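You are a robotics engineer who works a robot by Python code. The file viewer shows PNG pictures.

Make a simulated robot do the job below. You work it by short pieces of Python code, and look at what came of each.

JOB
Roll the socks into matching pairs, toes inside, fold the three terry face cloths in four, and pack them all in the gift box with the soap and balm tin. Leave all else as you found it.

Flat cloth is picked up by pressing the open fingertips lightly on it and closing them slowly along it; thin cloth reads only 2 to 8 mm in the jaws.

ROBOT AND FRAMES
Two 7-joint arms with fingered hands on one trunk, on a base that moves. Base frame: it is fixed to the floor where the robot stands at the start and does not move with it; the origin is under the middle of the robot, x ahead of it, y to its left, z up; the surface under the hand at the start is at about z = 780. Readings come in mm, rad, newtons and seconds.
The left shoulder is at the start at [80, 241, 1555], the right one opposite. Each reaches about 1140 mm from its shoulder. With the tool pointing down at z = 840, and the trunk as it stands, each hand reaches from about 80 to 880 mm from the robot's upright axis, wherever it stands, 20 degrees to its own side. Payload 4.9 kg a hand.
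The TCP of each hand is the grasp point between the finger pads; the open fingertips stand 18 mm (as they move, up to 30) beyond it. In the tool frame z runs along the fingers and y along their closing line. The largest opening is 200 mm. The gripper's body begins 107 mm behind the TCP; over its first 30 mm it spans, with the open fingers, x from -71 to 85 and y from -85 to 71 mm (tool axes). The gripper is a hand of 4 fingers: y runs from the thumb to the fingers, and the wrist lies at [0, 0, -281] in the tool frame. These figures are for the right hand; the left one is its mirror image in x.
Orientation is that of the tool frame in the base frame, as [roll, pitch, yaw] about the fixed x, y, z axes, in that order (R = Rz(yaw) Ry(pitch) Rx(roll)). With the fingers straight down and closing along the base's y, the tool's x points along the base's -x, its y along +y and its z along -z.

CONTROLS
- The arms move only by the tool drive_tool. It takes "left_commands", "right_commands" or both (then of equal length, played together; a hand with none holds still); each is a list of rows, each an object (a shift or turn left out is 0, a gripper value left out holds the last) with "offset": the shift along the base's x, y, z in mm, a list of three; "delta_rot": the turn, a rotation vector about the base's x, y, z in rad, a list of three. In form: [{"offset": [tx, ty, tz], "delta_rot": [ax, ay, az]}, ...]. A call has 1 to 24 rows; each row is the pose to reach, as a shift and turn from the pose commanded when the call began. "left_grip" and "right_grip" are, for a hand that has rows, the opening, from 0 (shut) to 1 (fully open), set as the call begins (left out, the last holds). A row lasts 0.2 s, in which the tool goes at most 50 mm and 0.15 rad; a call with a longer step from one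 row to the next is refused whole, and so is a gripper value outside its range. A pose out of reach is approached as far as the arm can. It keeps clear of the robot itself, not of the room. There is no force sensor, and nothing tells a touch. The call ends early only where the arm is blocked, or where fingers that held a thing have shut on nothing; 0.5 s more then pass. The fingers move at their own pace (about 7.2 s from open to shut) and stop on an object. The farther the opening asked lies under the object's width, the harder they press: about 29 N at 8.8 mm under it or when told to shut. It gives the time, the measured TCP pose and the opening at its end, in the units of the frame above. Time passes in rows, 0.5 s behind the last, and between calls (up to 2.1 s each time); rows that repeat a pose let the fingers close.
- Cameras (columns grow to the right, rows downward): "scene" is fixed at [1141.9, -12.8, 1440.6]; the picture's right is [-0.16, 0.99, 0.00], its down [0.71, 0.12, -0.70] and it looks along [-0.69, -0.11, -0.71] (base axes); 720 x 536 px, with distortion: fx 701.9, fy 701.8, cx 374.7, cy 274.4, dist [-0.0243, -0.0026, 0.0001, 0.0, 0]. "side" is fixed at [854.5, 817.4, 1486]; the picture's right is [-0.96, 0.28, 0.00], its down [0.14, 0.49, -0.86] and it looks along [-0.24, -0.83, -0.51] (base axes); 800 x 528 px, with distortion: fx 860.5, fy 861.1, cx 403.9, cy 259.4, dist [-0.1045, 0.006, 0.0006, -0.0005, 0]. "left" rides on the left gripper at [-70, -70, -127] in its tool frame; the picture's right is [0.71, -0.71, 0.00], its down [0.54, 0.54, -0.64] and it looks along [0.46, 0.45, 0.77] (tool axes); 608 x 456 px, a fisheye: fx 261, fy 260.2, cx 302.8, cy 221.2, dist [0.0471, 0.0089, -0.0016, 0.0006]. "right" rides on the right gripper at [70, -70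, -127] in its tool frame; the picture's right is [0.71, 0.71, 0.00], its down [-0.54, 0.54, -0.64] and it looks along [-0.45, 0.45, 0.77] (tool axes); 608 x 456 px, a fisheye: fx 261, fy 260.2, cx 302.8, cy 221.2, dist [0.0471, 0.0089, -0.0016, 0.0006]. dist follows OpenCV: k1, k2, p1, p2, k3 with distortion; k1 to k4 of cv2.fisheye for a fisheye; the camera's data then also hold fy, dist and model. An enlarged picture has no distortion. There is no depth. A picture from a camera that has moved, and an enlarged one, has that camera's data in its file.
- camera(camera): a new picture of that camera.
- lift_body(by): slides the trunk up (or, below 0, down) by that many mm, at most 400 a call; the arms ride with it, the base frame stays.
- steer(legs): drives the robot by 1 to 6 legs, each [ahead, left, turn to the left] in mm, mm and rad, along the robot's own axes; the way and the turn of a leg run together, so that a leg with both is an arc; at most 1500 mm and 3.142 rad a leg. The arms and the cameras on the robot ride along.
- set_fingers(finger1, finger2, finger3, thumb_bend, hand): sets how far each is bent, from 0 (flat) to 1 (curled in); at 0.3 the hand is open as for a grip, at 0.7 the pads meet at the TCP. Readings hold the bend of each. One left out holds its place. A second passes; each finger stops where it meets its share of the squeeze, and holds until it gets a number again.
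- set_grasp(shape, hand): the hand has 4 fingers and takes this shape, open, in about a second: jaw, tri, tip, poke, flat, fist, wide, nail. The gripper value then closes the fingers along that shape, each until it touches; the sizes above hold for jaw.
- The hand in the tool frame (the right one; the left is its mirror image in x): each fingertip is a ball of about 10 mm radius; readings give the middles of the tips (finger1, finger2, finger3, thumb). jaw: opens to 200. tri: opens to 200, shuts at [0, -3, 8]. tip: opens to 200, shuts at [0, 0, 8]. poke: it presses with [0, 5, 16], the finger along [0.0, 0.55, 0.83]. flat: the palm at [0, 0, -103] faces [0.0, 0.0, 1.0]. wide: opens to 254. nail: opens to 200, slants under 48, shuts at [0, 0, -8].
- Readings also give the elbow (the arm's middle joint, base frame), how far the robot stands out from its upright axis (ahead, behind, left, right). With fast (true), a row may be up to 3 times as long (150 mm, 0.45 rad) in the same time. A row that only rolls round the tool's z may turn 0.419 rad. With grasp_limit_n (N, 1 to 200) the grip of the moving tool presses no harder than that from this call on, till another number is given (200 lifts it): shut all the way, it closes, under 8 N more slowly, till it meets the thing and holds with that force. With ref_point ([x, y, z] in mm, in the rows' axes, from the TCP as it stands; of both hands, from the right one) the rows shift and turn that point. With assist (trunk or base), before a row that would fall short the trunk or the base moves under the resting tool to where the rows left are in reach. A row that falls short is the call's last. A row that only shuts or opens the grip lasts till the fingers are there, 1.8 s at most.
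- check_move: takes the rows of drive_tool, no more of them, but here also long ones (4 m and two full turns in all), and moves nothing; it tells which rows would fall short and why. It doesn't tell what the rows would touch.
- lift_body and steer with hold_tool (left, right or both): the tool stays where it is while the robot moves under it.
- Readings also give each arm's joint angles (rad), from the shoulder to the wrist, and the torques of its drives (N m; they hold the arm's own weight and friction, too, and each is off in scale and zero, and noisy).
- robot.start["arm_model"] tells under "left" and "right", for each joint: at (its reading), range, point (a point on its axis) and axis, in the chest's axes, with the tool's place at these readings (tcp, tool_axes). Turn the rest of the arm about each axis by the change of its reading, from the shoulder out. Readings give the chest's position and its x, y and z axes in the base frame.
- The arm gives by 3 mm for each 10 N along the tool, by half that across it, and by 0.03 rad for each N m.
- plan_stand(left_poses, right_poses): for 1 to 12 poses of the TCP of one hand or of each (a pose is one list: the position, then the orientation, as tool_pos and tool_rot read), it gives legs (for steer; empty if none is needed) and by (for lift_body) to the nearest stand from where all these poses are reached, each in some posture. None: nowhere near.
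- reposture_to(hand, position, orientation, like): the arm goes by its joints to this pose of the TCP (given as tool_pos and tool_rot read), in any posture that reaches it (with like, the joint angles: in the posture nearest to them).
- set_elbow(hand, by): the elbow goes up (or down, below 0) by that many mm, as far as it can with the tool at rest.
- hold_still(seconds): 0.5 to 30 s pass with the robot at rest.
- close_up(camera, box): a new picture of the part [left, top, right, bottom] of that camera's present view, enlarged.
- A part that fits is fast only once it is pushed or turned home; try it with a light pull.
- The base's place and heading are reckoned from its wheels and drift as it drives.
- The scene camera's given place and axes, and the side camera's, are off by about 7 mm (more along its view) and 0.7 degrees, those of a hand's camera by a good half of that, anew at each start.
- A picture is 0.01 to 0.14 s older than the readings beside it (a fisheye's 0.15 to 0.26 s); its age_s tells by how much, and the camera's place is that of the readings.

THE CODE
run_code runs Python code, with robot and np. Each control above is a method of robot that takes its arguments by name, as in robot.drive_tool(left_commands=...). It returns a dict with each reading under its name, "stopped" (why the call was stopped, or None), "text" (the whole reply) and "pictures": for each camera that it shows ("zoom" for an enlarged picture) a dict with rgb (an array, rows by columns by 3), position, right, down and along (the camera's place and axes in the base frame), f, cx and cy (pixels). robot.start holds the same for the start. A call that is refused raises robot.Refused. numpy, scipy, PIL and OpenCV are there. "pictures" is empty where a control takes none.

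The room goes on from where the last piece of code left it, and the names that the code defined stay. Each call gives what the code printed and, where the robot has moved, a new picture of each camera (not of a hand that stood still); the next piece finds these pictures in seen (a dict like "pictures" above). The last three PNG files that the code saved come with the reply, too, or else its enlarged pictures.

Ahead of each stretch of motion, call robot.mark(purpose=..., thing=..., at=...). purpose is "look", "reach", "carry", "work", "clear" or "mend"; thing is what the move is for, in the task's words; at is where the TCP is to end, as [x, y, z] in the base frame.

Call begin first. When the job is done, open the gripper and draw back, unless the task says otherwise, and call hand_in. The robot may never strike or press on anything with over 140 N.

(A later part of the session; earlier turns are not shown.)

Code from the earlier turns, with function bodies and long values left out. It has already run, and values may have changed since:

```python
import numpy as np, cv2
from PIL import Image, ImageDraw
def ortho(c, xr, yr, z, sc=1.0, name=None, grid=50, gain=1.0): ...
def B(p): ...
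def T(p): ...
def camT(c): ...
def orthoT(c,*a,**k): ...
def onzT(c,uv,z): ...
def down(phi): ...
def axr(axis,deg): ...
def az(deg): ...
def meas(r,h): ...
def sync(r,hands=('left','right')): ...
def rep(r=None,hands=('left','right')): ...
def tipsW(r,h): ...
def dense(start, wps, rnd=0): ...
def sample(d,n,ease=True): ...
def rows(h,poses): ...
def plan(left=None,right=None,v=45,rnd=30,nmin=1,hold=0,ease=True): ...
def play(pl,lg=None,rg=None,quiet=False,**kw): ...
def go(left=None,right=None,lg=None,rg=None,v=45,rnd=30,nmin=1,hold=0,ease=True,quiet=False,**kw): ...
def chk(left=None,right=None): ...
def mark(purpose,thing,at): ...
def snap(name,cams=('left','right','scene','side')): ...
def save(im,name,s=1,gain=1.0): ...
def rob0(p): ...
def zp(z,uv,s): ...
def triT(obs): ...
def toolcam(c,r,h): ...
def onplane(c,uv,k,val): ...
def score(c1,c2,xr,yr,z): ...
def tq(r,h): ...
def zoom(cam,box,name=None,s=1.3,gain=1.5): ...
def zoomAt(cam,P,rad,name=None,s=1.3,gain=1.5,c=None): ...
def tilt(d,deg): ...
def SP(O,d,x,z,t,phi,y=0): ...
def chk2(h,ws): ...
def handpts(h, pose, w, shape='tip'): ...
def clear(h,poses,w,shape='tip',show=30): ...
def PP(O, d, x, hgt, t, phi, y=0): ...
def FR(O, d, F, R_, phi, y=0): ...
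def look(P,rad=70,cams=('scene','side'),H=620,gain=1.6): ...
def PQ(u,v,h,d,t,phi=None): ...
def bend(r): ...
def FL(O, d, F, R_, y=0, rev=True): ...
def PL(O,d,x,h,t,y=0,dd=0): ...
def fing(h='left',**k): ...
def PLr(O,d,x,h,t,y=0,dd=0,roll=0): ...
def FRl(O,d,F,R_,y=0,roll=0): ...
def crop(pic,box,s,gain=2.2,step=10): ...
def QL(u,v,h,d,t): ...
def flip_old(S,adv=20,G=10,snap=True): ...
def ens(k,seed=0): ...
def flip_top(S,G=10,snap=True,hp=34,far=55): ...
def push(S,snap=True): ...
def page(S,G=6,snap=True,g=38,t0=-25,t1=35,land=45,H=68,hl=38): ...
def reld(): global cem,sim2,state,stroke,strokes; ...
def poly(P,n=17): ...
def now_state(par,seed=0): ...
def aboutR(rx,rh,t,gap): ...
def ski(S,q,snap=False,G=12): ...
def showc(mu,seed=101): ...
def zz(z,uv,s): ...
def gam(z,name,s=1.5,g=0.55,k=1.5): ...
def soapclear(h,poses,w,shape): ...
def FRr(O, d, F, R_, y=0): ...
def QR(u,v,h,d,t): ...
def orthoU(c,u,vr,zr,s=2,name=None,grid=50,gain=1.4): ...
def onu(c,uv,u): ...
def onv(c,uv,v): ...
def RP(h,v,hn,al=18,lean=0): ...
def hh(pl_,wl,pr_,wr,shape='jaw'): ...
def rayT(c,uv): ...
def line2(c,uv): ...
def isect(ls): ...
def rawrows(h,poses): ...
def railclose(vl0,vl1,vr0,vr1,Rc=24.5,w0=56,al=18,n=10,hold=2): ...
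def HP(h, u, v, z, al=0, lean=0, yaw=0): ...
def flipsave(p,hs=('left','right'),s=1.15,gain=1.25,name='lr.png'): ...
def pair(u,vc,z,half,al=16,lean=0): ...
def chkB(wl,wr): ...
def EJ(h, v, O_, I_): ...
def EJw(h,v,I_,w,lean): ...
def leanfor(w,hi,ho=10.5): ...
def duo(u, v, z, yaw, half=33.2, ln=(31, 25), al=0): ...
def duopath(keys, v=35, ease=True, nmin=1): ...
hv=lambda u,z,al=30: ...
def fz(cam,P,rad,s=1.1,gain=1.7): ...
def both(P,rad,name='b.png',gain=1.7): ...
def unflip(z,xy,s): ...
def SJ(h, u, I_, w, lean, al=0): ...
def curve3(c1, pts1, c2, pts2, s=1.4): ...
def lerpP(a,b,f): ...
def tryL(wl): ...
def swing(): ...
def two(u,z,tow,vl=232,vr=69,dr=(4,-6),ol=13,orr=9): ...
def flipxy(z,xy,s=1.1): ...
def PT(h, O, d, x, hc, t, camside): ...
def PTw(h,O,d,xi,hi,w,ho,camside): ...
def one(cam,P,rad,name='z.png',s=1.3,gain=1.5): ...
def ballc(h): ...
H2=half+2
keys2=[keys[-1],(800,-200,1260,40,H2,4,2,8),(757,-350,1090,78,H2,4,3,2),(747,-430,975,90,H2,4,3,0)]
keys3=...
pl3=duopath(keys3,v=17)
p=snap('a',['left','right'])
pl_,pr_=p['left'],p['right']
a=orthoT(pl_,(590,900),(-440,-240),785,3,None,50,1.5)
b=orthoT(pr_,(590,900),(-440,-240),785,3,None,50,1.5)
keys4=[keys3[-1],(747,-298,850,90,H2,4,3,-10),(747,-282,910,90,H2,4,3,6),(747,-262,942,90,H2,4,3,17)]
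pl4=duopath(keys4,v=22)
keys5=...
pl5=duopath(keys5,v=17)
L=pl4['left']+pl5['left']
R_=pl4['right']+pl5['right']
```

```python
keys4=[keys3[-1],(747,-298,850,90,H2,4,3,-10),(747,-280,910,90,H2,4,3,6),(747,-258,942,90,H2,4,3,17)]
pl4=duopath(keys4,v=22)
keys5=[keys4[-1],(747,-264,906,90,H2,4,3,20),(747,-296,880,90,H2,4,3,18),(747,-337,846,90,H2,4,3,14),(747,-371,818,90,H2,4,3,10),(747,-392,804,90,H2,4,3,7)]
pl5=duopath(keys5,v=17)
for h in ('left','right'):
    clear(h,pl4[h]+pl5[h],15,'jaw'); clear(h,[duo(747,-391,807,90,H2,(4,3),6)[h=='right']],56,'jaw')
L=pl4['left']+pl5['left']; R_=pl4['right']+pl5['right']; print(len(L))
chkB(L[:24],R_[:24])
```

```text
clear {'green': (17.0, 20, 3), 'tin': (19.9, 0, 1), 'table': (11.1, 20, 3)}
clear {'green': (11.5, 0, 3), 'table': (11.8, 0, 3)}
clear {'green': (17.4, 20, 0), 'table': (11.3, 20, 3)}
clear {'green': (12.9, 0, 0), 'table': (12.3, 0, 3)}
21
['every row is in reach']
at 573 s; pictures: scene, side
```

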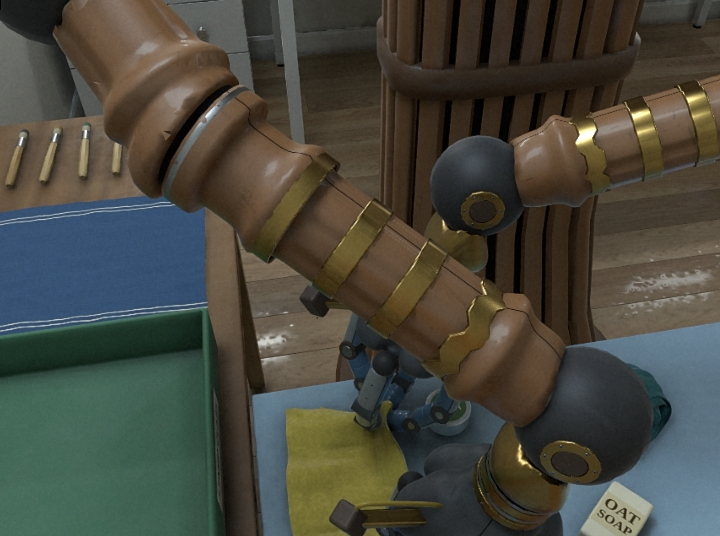

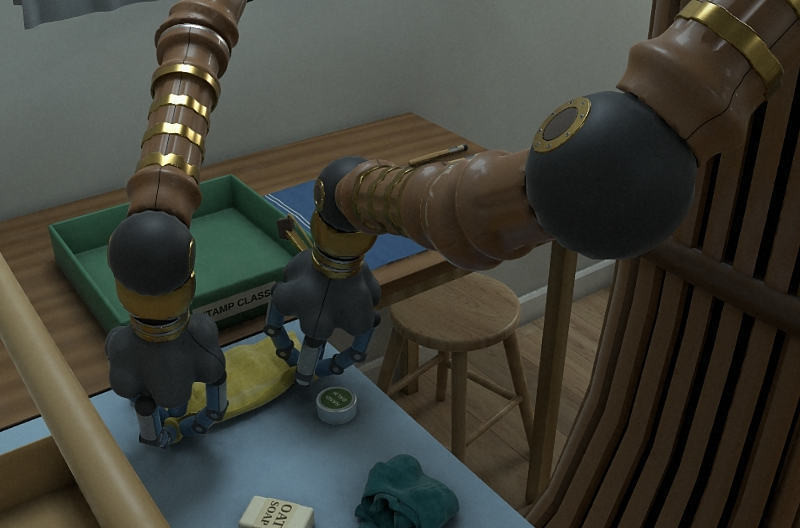

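```python
mark('mend','yellow face cloth',pl5['right'][-1][0])
play({'left':L,'right':R_})
p=snap('a',['left','right']); flipsave(p)
look([747,-340,800],160)
```

```text
left pos [ 649.7 -393.6  812. ] err [-1.2 -0.6  0.1] roterr 0.5 y [0.7  0.7  0.14] z [ 0.07  0.13 -0.99] w 12.7 jaw q [-0.83  0.98 -1.6   0.56  1.16 -1.18  2.3 ]
right pos [ 842.  -393.9  812.5] err [-0.9 -1.   0.6] roterr 0.2 y [-0.71  0.7   0.13] z [-0.05  0.12 -0.99] w 8.3 jaw q [ 1.15  0.97 -1.98  1.39  1.13 -1.12 -1.92]
t 578.3 stopped None base [257. -16.] 0.0 chest z 1555.7
at 578 s; pictures: scene, right, left, side, lr.png, look.png
```

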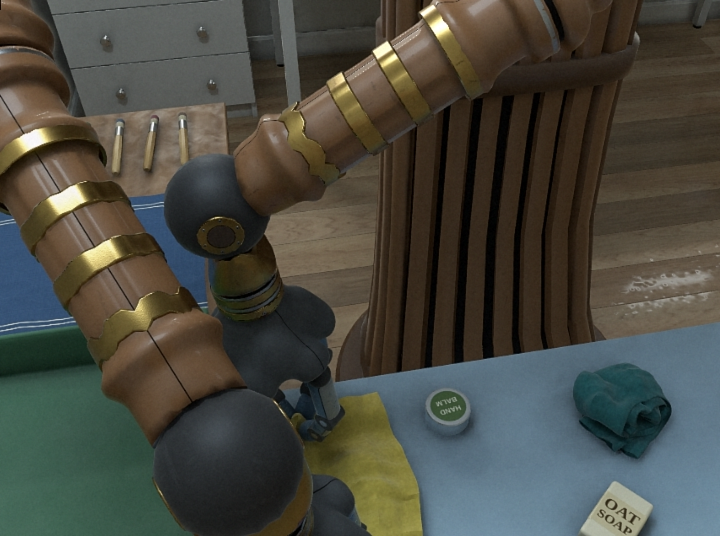

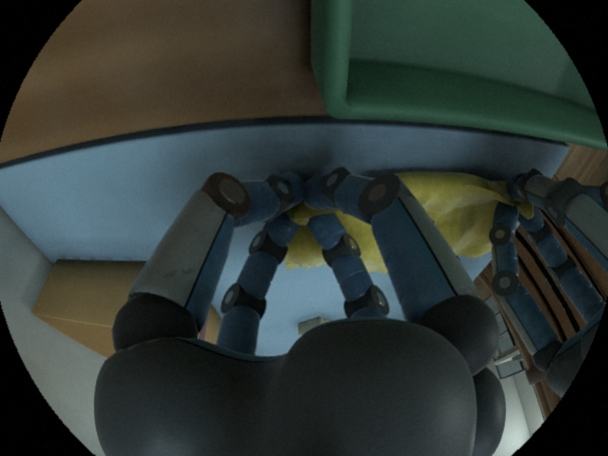

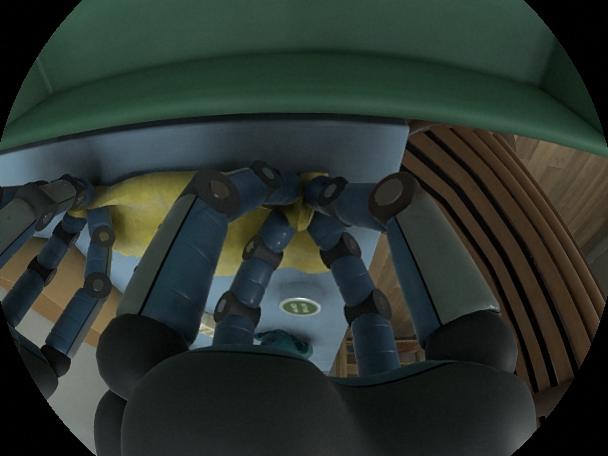

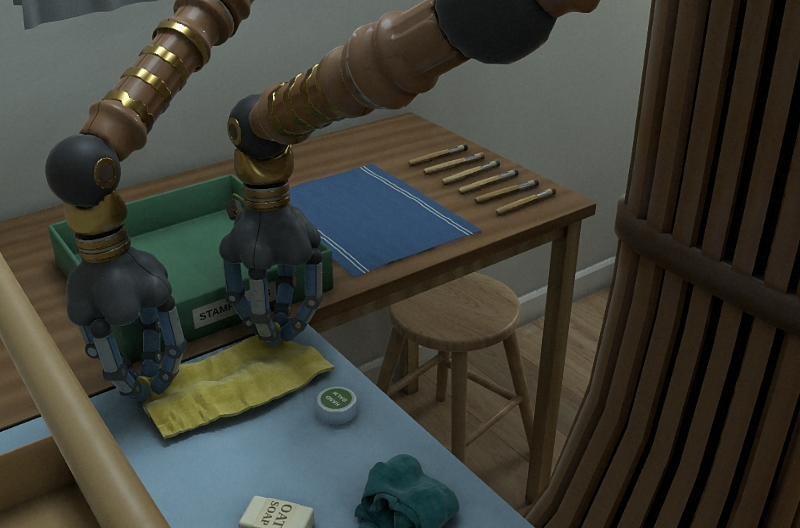

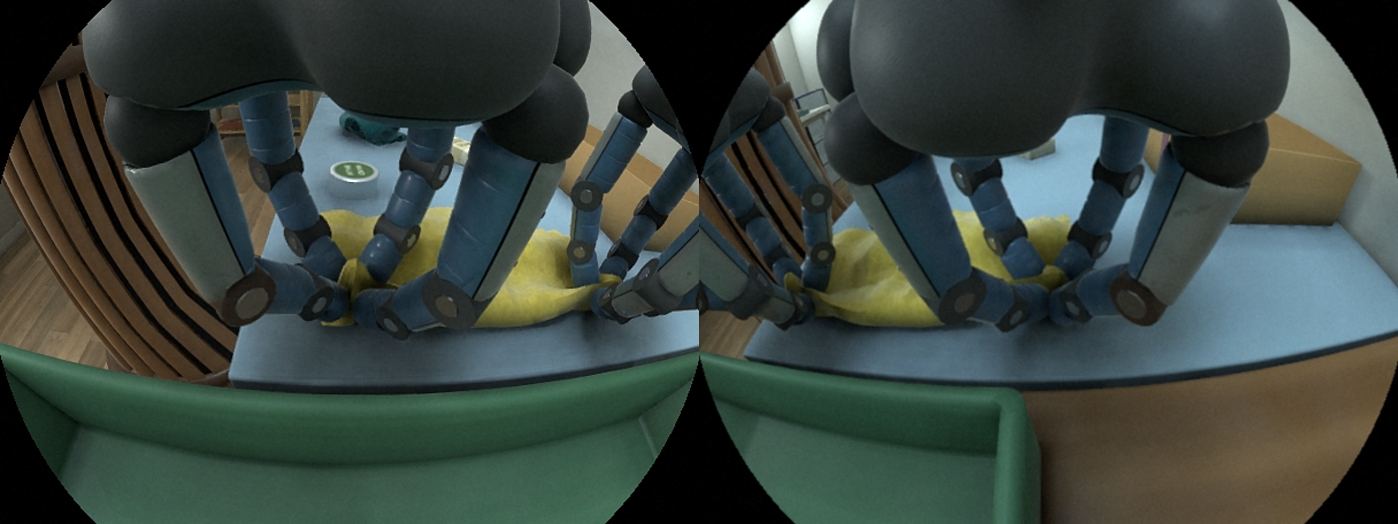

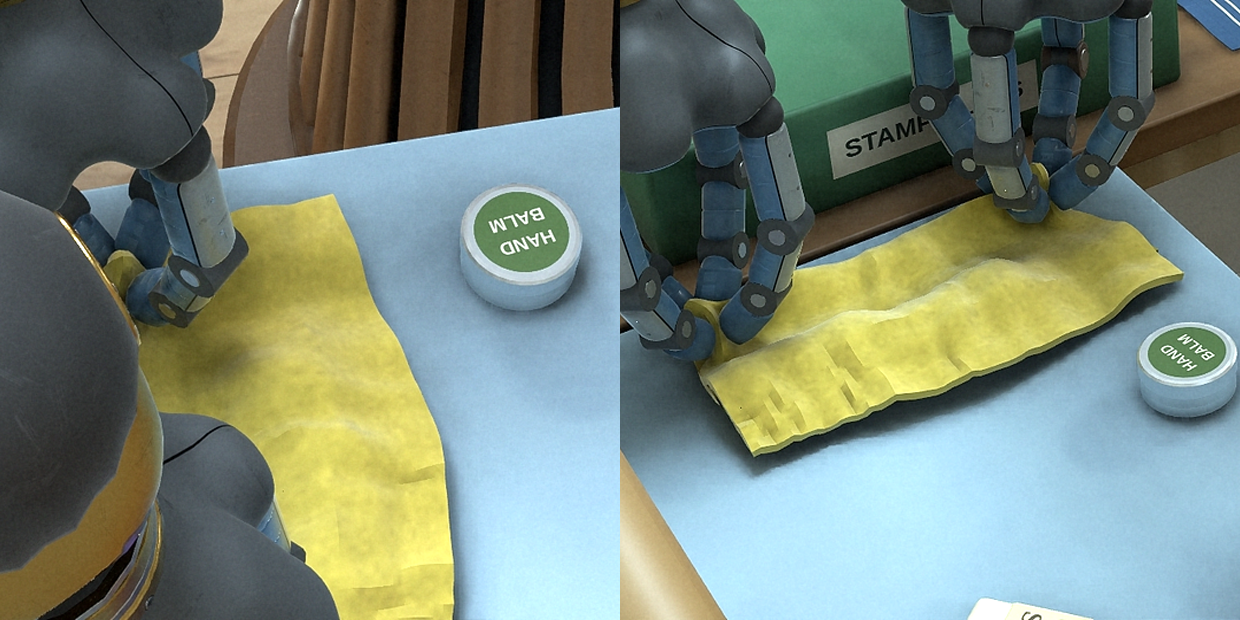

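```python
zoomAt('side',[860,-345,790],60,'z1.png',s=1.3,gain=2.2)
zoomAt('side',[630,-345,790],70,'z2.png',s=1.3,gain=2.2)
one('left',[640,-380,790],70,'z3.png',gain=2.2)
```

```text
at 578 s; pictures: z1.png, z2.png, z3.png
```

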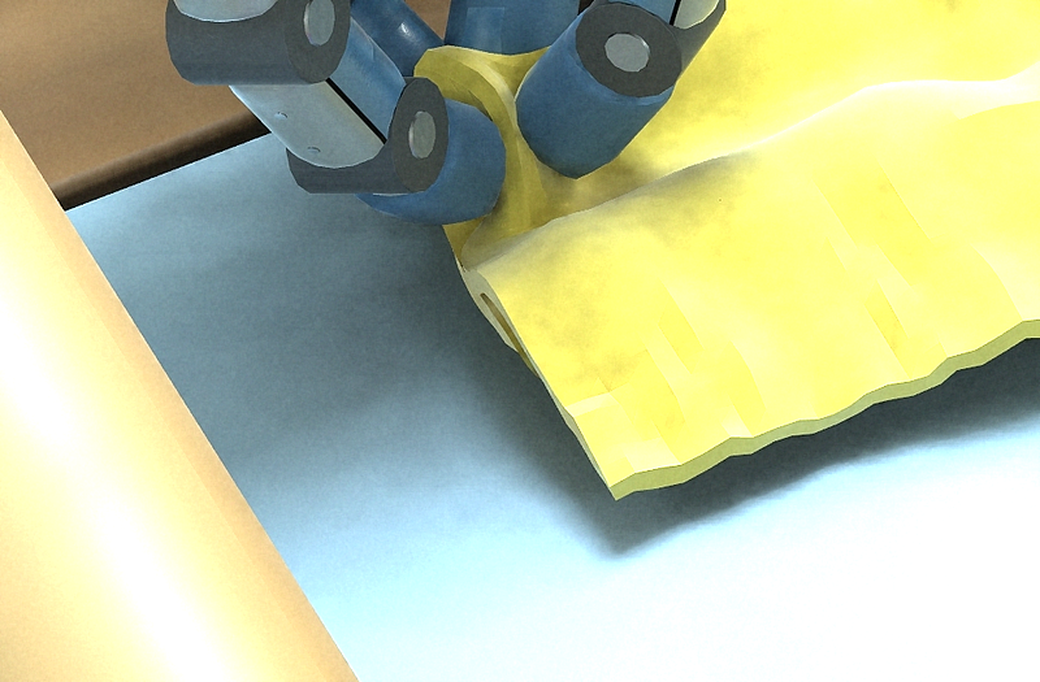

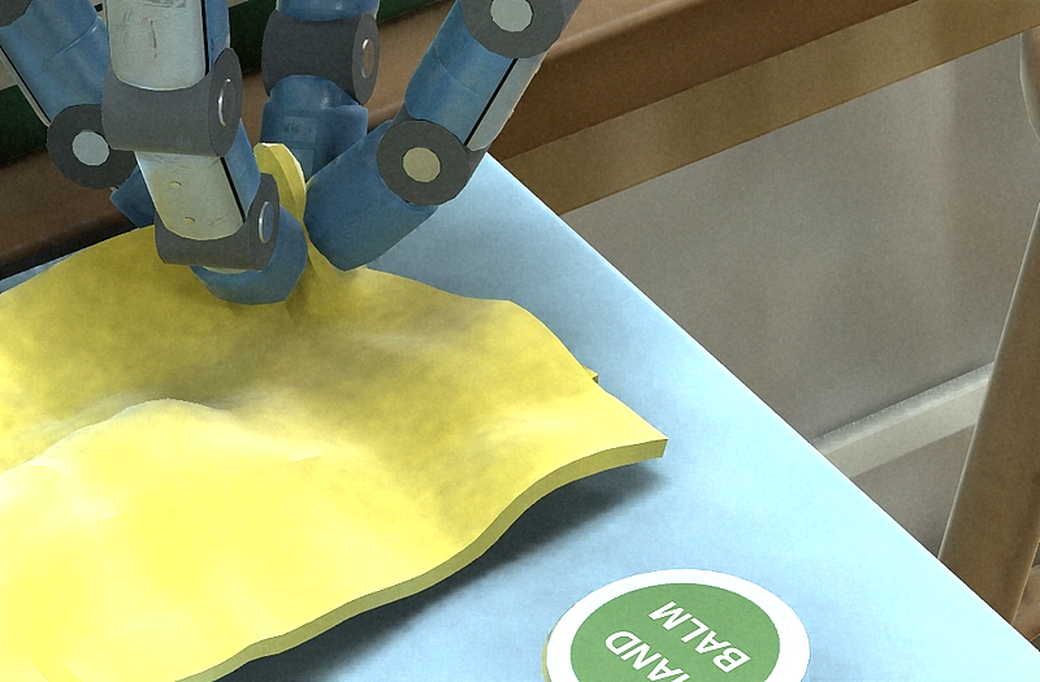

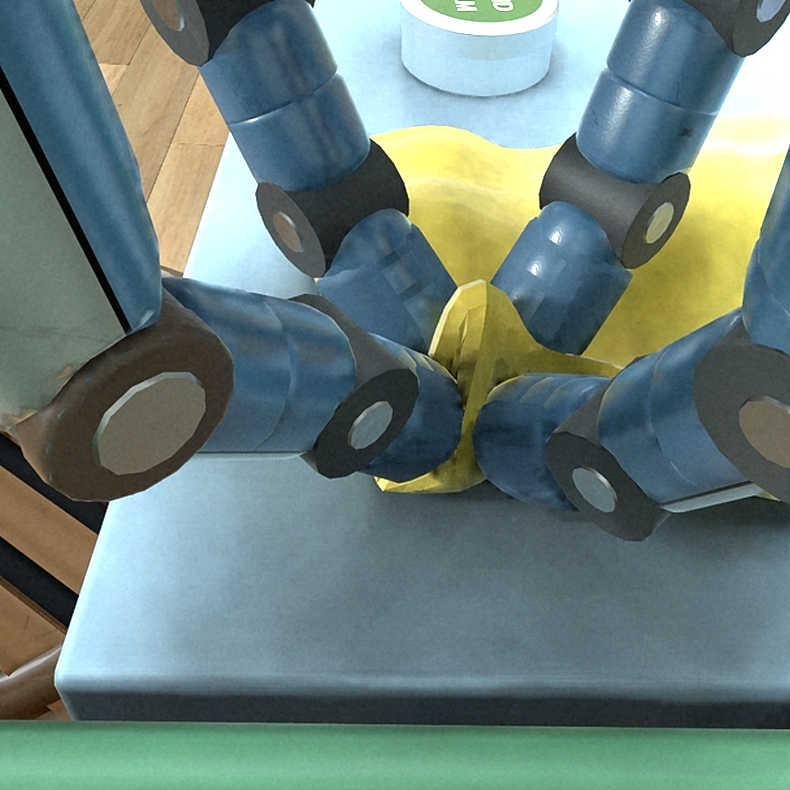

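```python
z=zoomAt('side',[630,-345,790],70)
print('low near',onzT(z,(597/1.3,378/1.3),783).round(0),'top near',onzT(z,(666/1.3,447/1.3),790).round(0))
z1=zoomAt('side',[860,-345,790],60)
print('top far',onzT(z1,(617/1.3,492/1.3),792).round(0),'shadow',onzT(z1,(617/1.3,550/1.3),780).round(0),'low far?',onzT(z1,(533/1.3,372/1.3),783).round(0))
print('tin',onzT(seen['side'],(337,399),806).round(0))
for ve,ze,al in [(-410,808,-2),(-414,810,-5),(-418,812,-8),(-420,815,-10)]:
    print(ve,ze,al)
    for w_ in (12,50):
        clear('left',[duo(747,ve,ze,90,H2,(4,3),al)[0]],w_,'jaw')
```

```text
low near [ 619. -334.  783.] top near [ 625. -299.  790.]
top far [ 863. -299.  792.] shadow [ 864. -299.  780.] low far? [ 860. -346.  783.]
tin [ 665. -227.  806.]
-410 808 -2
clear {'green': (12.2, 0, 3), 'table': (16.3, 0, 0)}
clear {'green': (4.4, 0, 3), 'table': (14.9, 0, 0)}
-414 810 -5
clear {'green': (12.4, 0, 3), 'table': (17.7, 0, 0)}
clear {'green': (4.4, 0, 3), 'table': (15.6, 0, 0)}
-418 812 -8
clear {'green': (12.5, 0, 3), 'table': (19.1, 0, 0)}
clear {'green': (4.1, 0, 3), 'table': (16.3, 0, 0)}
-420 815 -10
clear {'green': (13.4, 0, 3), 'table': (21.8, 0, 0)}
clear {'green': (4.2, 0, 3), 'table': (18.5, 0, 0)}
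at 578 s; pictures: 1338_zoom.png, 1340_zoom.png
```

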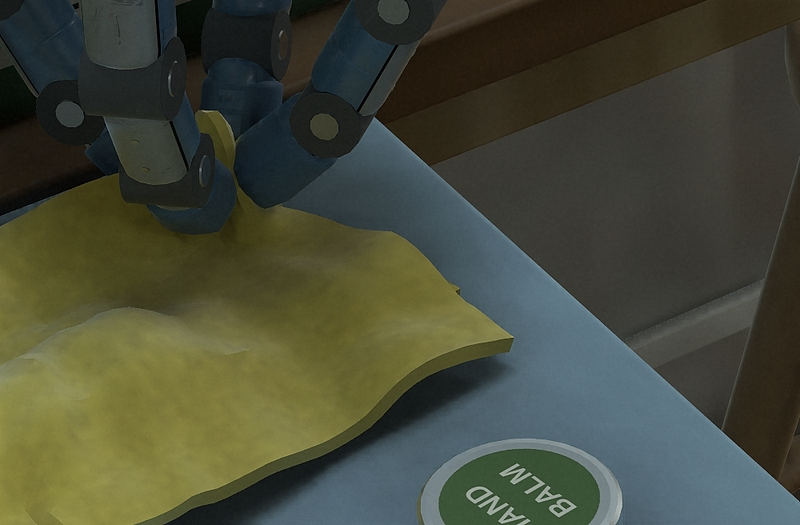

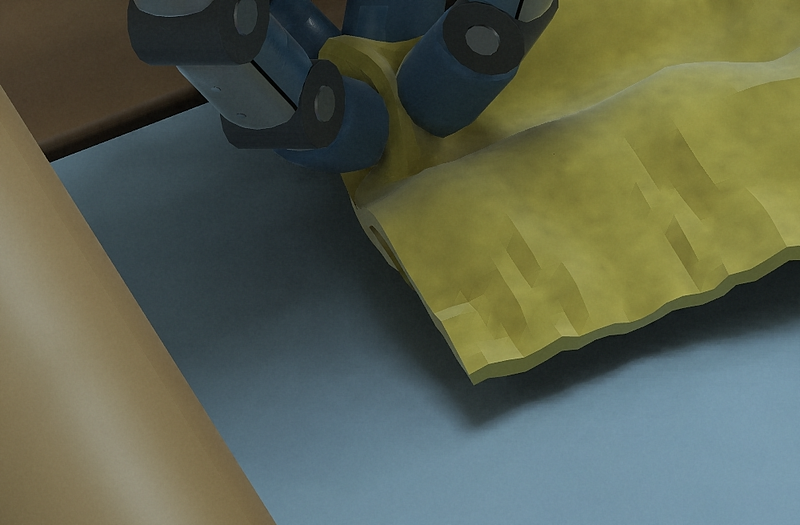

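```python
pl_,pr_=p['left'],p['right']
for zz in (846,852):
    print(zz,onzT(pl_,(303,113),zz).round(0),onzT(pl_,(200,116),zz).round(0),onzT(pr_,(400,118),zz).round(0),onzT(pr_,(500,127),zz).round(0))
print('table edge',onzT(pl_,(303,121),780).round(0),onzT(pr_,(250,133),780).round(0))
a,b=duo(747,-416,810,90,H2,(4,3),-6)
C,Rr,K=handpts('left',a,12,'jaw')
o=np.argsort(C[:,1]-Rr)[:14]
for i in o: print(C[i].round(0),Rr[i],K[i])
```

```text
846 [ 648. -472.  846.] [ 683. -472.  846.] [ 810. -472.  846.] [ 765. -473.  846.]
852 [ 648. -475.  852.] [ 680. -475.  852.] [ 813. -475.  852.] [ 771. -476.  852.]
table edge [ 652. -438.  780.] [ 873. -432.  780.]
[ 641. -505.  965.] 22.0 5.0
[ 599. -445.  946.] 24.0 4.0
[ 685. -444.  952.] 24.0 4.0
[ 598. -444.  958.] 24.0 4.0
[ 684. -443.  964.] 24.0 4.0
[ 605. -452.  871.] 15.0 3.0
[ 605. -452.  871.] 15.0 3.0
[ 605. -450.  884.] 16.0 3.0
[ 689. -451.  877.] 15.0 2.0
[ 689. -451.  877.] 15.0 2.0
[ 604. -449.  898.] 17.0 3.0
[ 688. -450.  890.] 16.0 2.0
[ 603. -447.  911.] 18.0 3.0
[ 687. -448.  904.] 17.0 2.0
at 578 s; pictures: none, as the robot has not moved
```

```python
keys6=[keys5[-1],(747,-406,809,90,H2,4,3,0),(747,-418,812,90,H2,4,3,-6)]
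pl6=duopath(keys6,v=10,nmin=4)
for h in ('left','right'): clear(h,pl6[h],12,'jaw')
chkB(pl6['left'],pl6['right'])
mark('work','yellow face cloth',pl6['right'][-1][0])
play(pl6)
z1=zoomAt('side',[860,-355,790],60,'z1.png',s=1.3,gain=2.0)
z=zoomAt('side',[630,-355,790],70,'z2.png',s=1.3,gain=2.0)
look([747,-350,800],160)
```

```text
clear {'green': (10.7, 3, 3), 'table': (14.0, 0, 3)}
clear {'green': (12.4, 3, 0), 'table': (14.2, 0, 3)}
['every row is in reach']
left pos [ 649.7 -416.5  820.3] err [-1.3  0.6  0.4] roterr 0.3 y [ 0.7   0.71 -0.02] z [ 0.07 -0.1  -0.99] w 12.7 jaw q [-0.61  0.96 -1.68  0.88  1.04 -1.03  2.46]
right pos [ 841.8 -417.2  820.6] err [-1.1 -0.   0.7] roterr 0.3 y [-0.7   0.71 -0.03] z [-0.06 -0.1  -0.99] w 7.8 jaw q [ 1.09  1.02 -2.03  1.45  0.96 -1.22 -1.7 ]
t 579.5 stopped None base [257. -16.] 0.0 chest z 1555.1
at 580 s; pictures: scene, right, left, side, z1.png, z2.png, look.png
```

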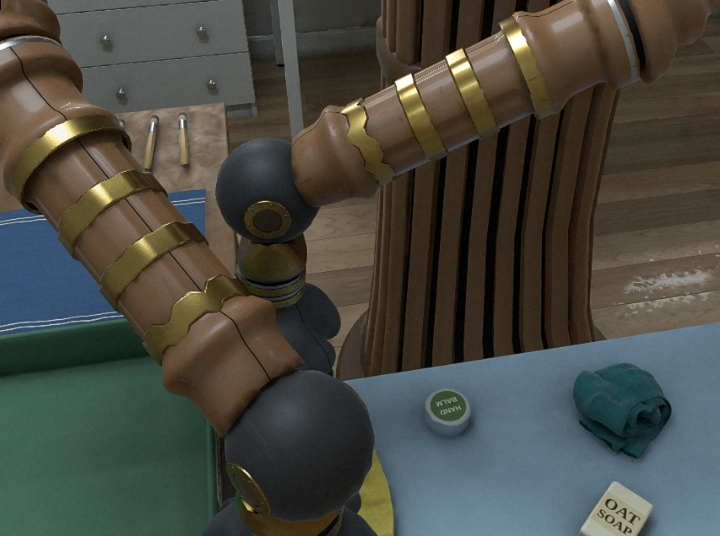

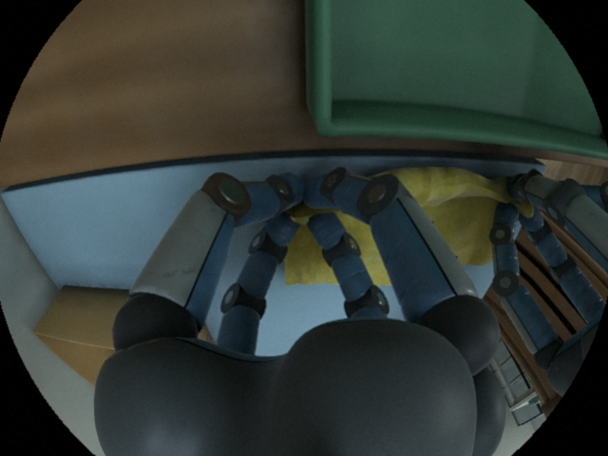

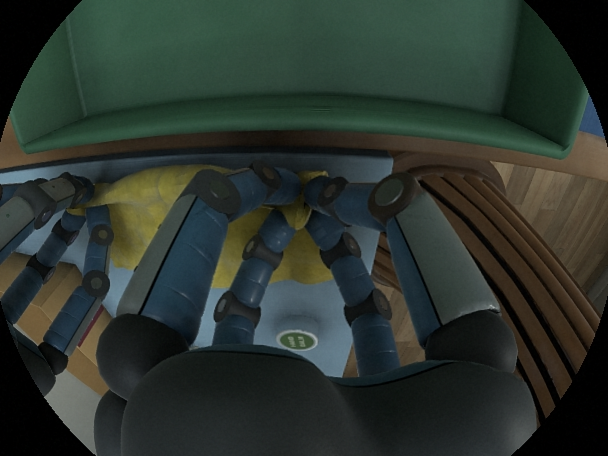

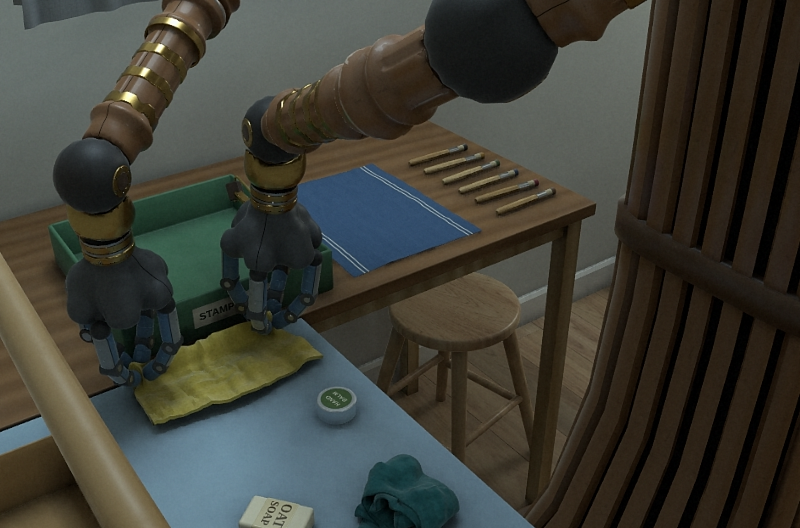

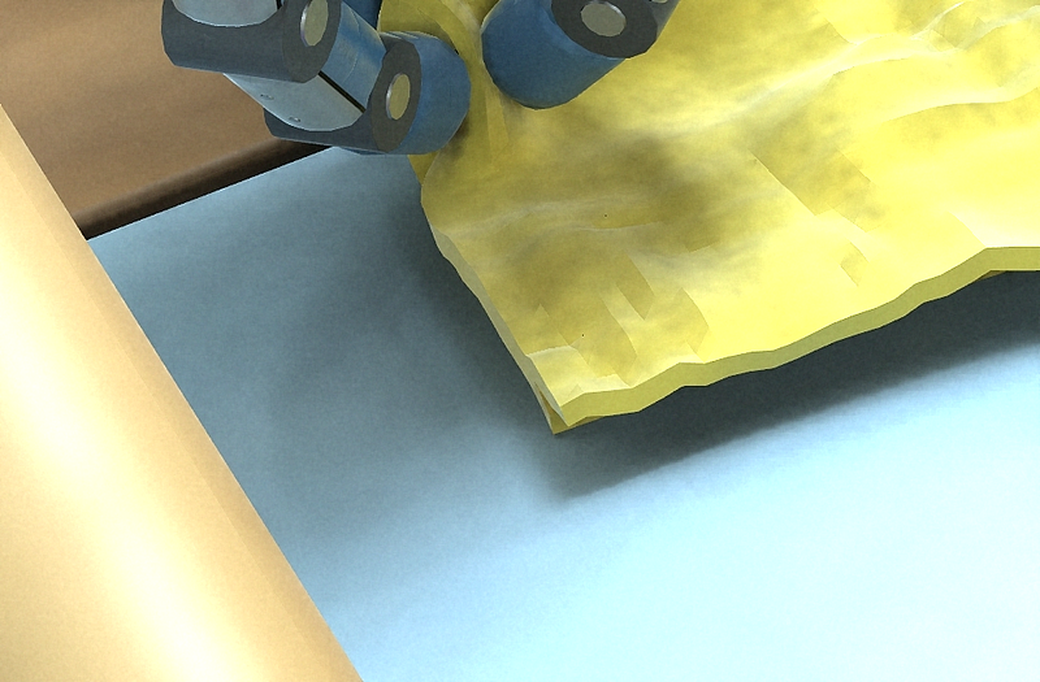

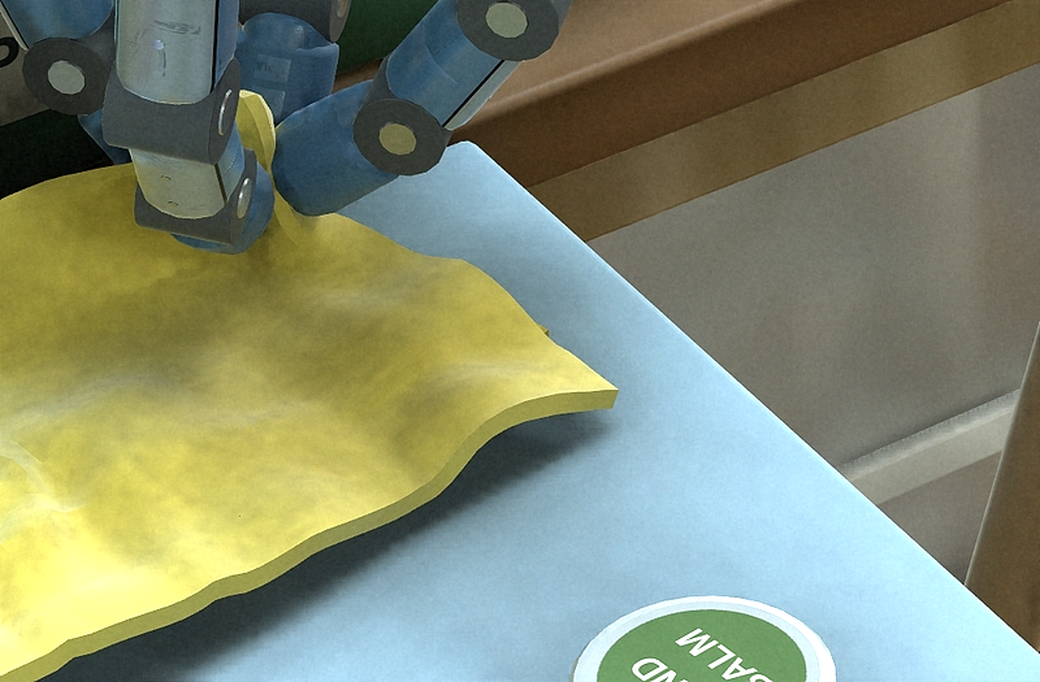

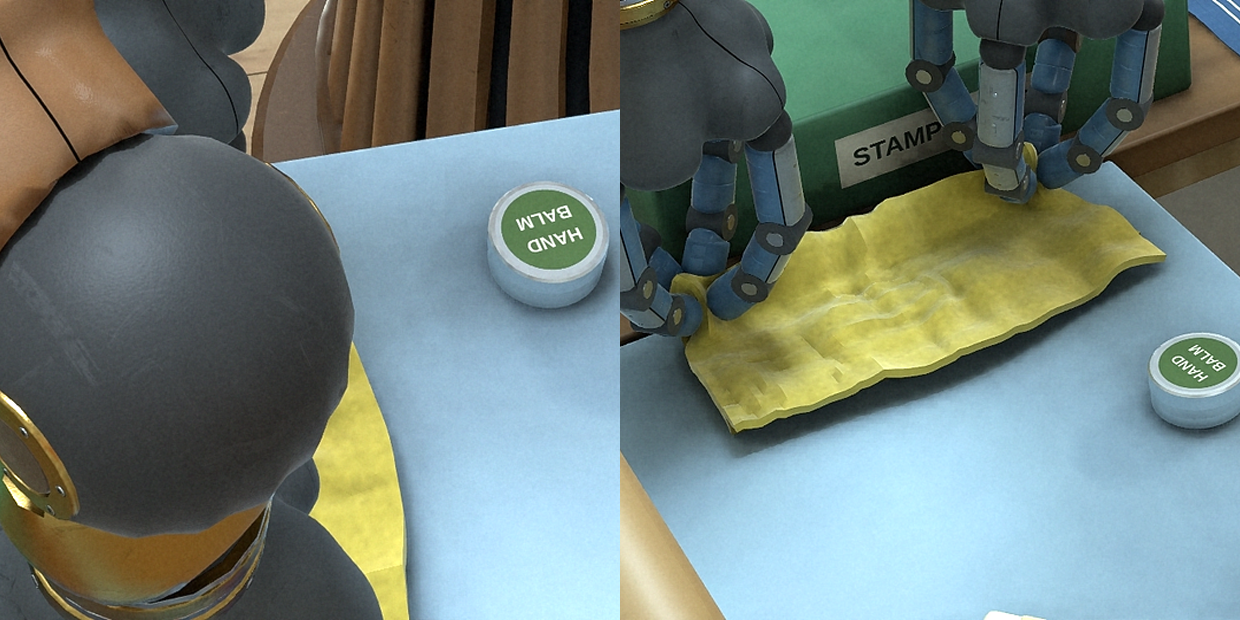

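```python
ks=[(747,-414,810,-5),(747,-410,808,-4),(747,-407,808,-4),(747,-406,808,-4),(747,-405,809,-4),(747,-405,811,-4),(747,-404,815,-4),(747,-403,825,-4),(747,-398,845,-4),(747,-388,870,-4),(747,-375,892,-4),(747,-366,905,-4)]
PP=[duo(u,v,z,90,H2,(4,3),al) for u,v,z,al in ks]
ws=[min(50,12+5.6*(i+1)) for i in range(len(ks))]
print([clear('left',[PP[i][0]],ws[i],'jaw') for i in (0,3,6)])
mark('clear','yellow face cloth',PP[-1][1][0])
play({'left':[a for a,b in PP],'right':[b for a,b in PP]},lg=0.25,rg=0.25)
p=snap('a',['left','right']); flipsave(p)
a=orthoT(p['left'],(590,900),(-470,-270),790,3,None,50,1.7); b=orthoT(p['right'],(590,900),(-470,-270),790,3,None,50,1.7)
Image.fromarray(np.concatenate([a,b],1)).save('o.png')
look([747,-360,790],150)
```

```text
clear {'green': (11.3, 0, 3), 'table': (17.4, 0, 0)}
clear {'green': (13.6, 0, 3), 'table': (14.8, 0, 0)}
clear {'green': (14.4, 0, 3), 'table': (21.1, 0, 0)}
[None, None, None]
left pos [ 650.5 -364.7  913.5] err [-0.4  0.8  0.5] roterr 0.3 y [0.71 0.71 0.  ] z [ 0.07 -0.07 -1.  ] w 50.4 jaw q [-0.37  1.05 -1.75  1.31  1.   -1.24  2.61]
right pos [ 842.  -364.8  913.1] err [-0.9  0.7  0.1] roterr 0.2 y [-0.7   0.71 -0.01] z [-0.05 -0.07 -1.  ] w 51.0 jaw q [ 1.09  1.1  -1.97  1.68  1.01 -1.36 -1.58]
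t 582.9 stopped None base [256. -16.] 0.0 chest z 1555.5
at 583 s; pictures: scene, right, left, side, lr.png, o.png, look.png
```

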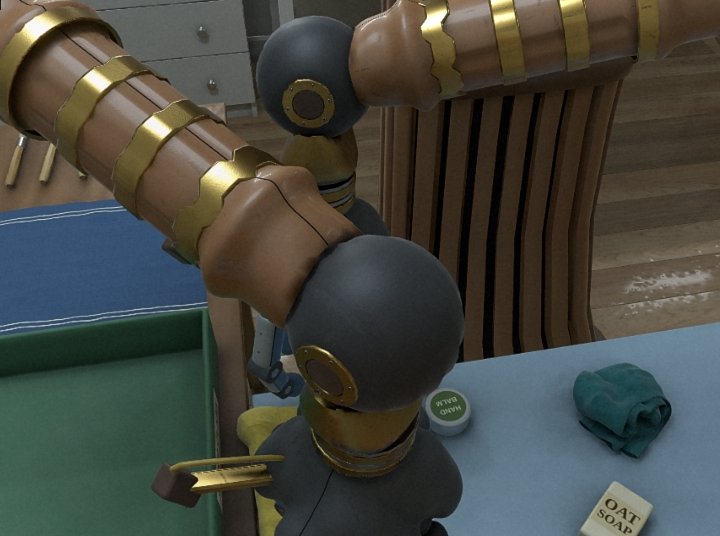

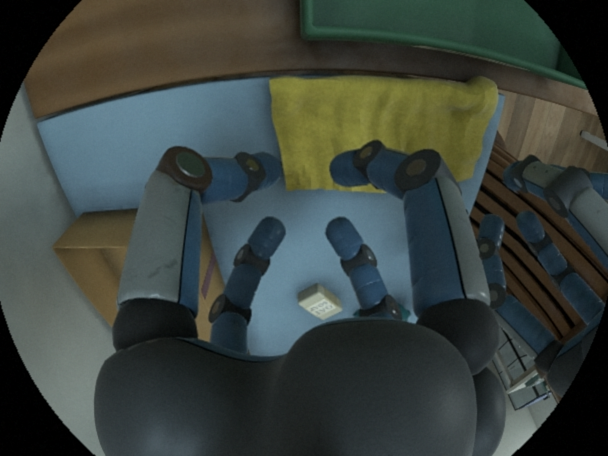

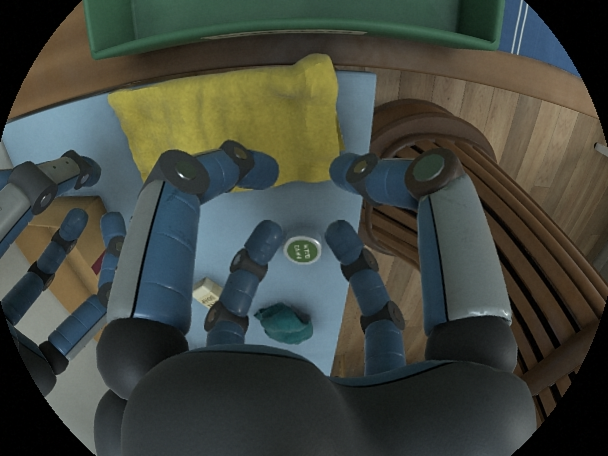

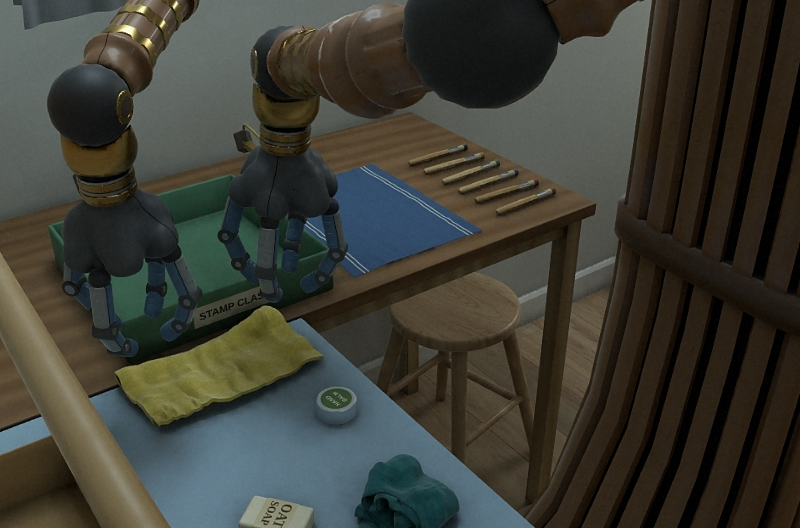

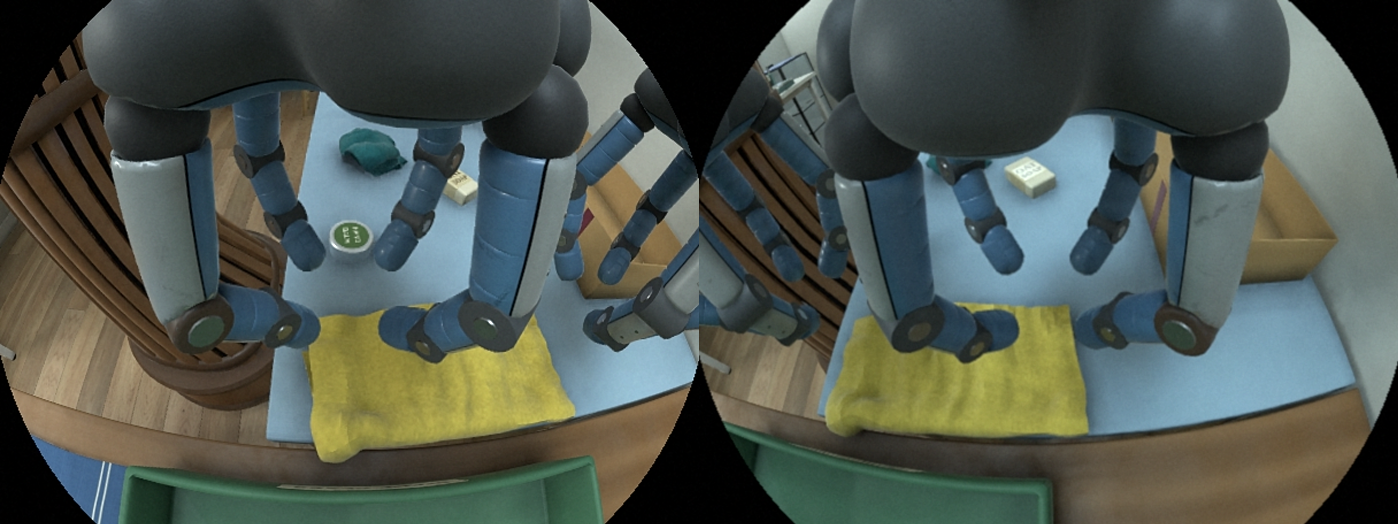

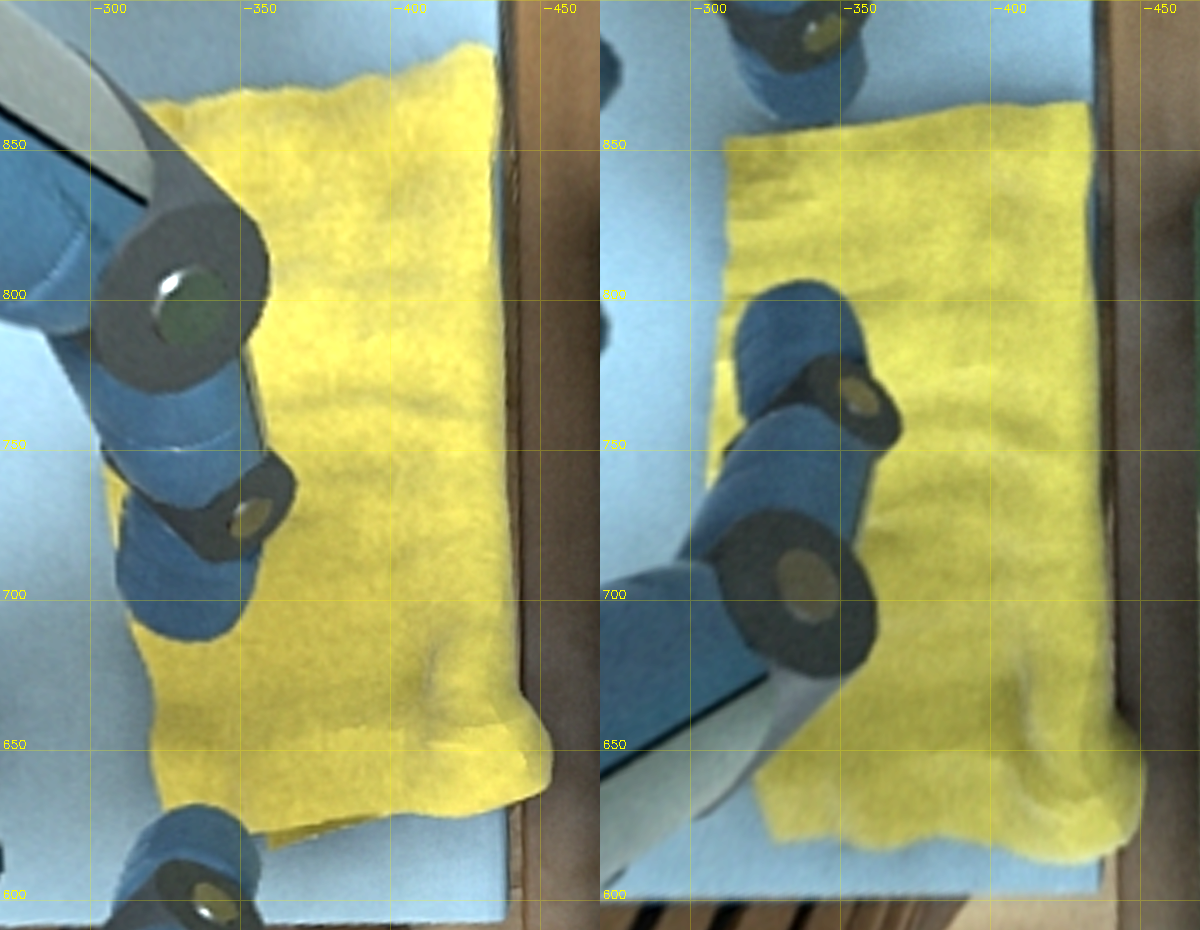

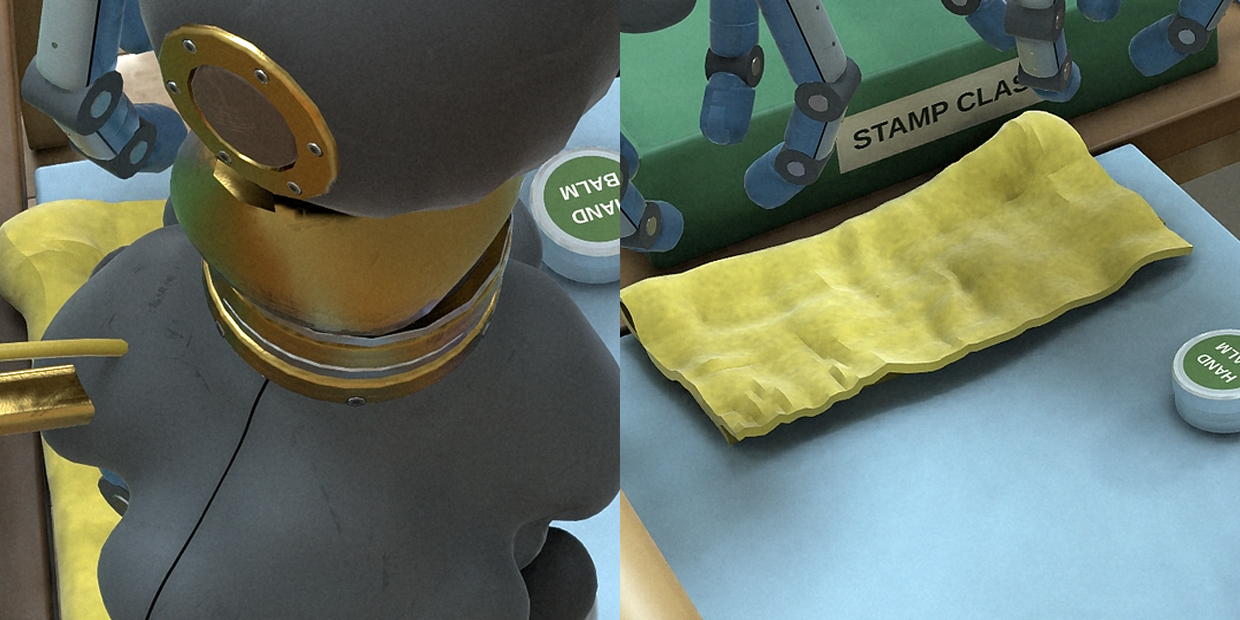

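```python
one('left',[640,-400,795],75,'z1.png',gain=1.9)
zoomAt('side',[645,-400,795],70,'z2.png',s=1.3,gain=1.9)
zoomAt('scene',[645,-425,795],60,'z3.png',s=1.2,gain=1.9)
```

```text
at 583 s; pictures: z1.png, z2.png, z3.png
```

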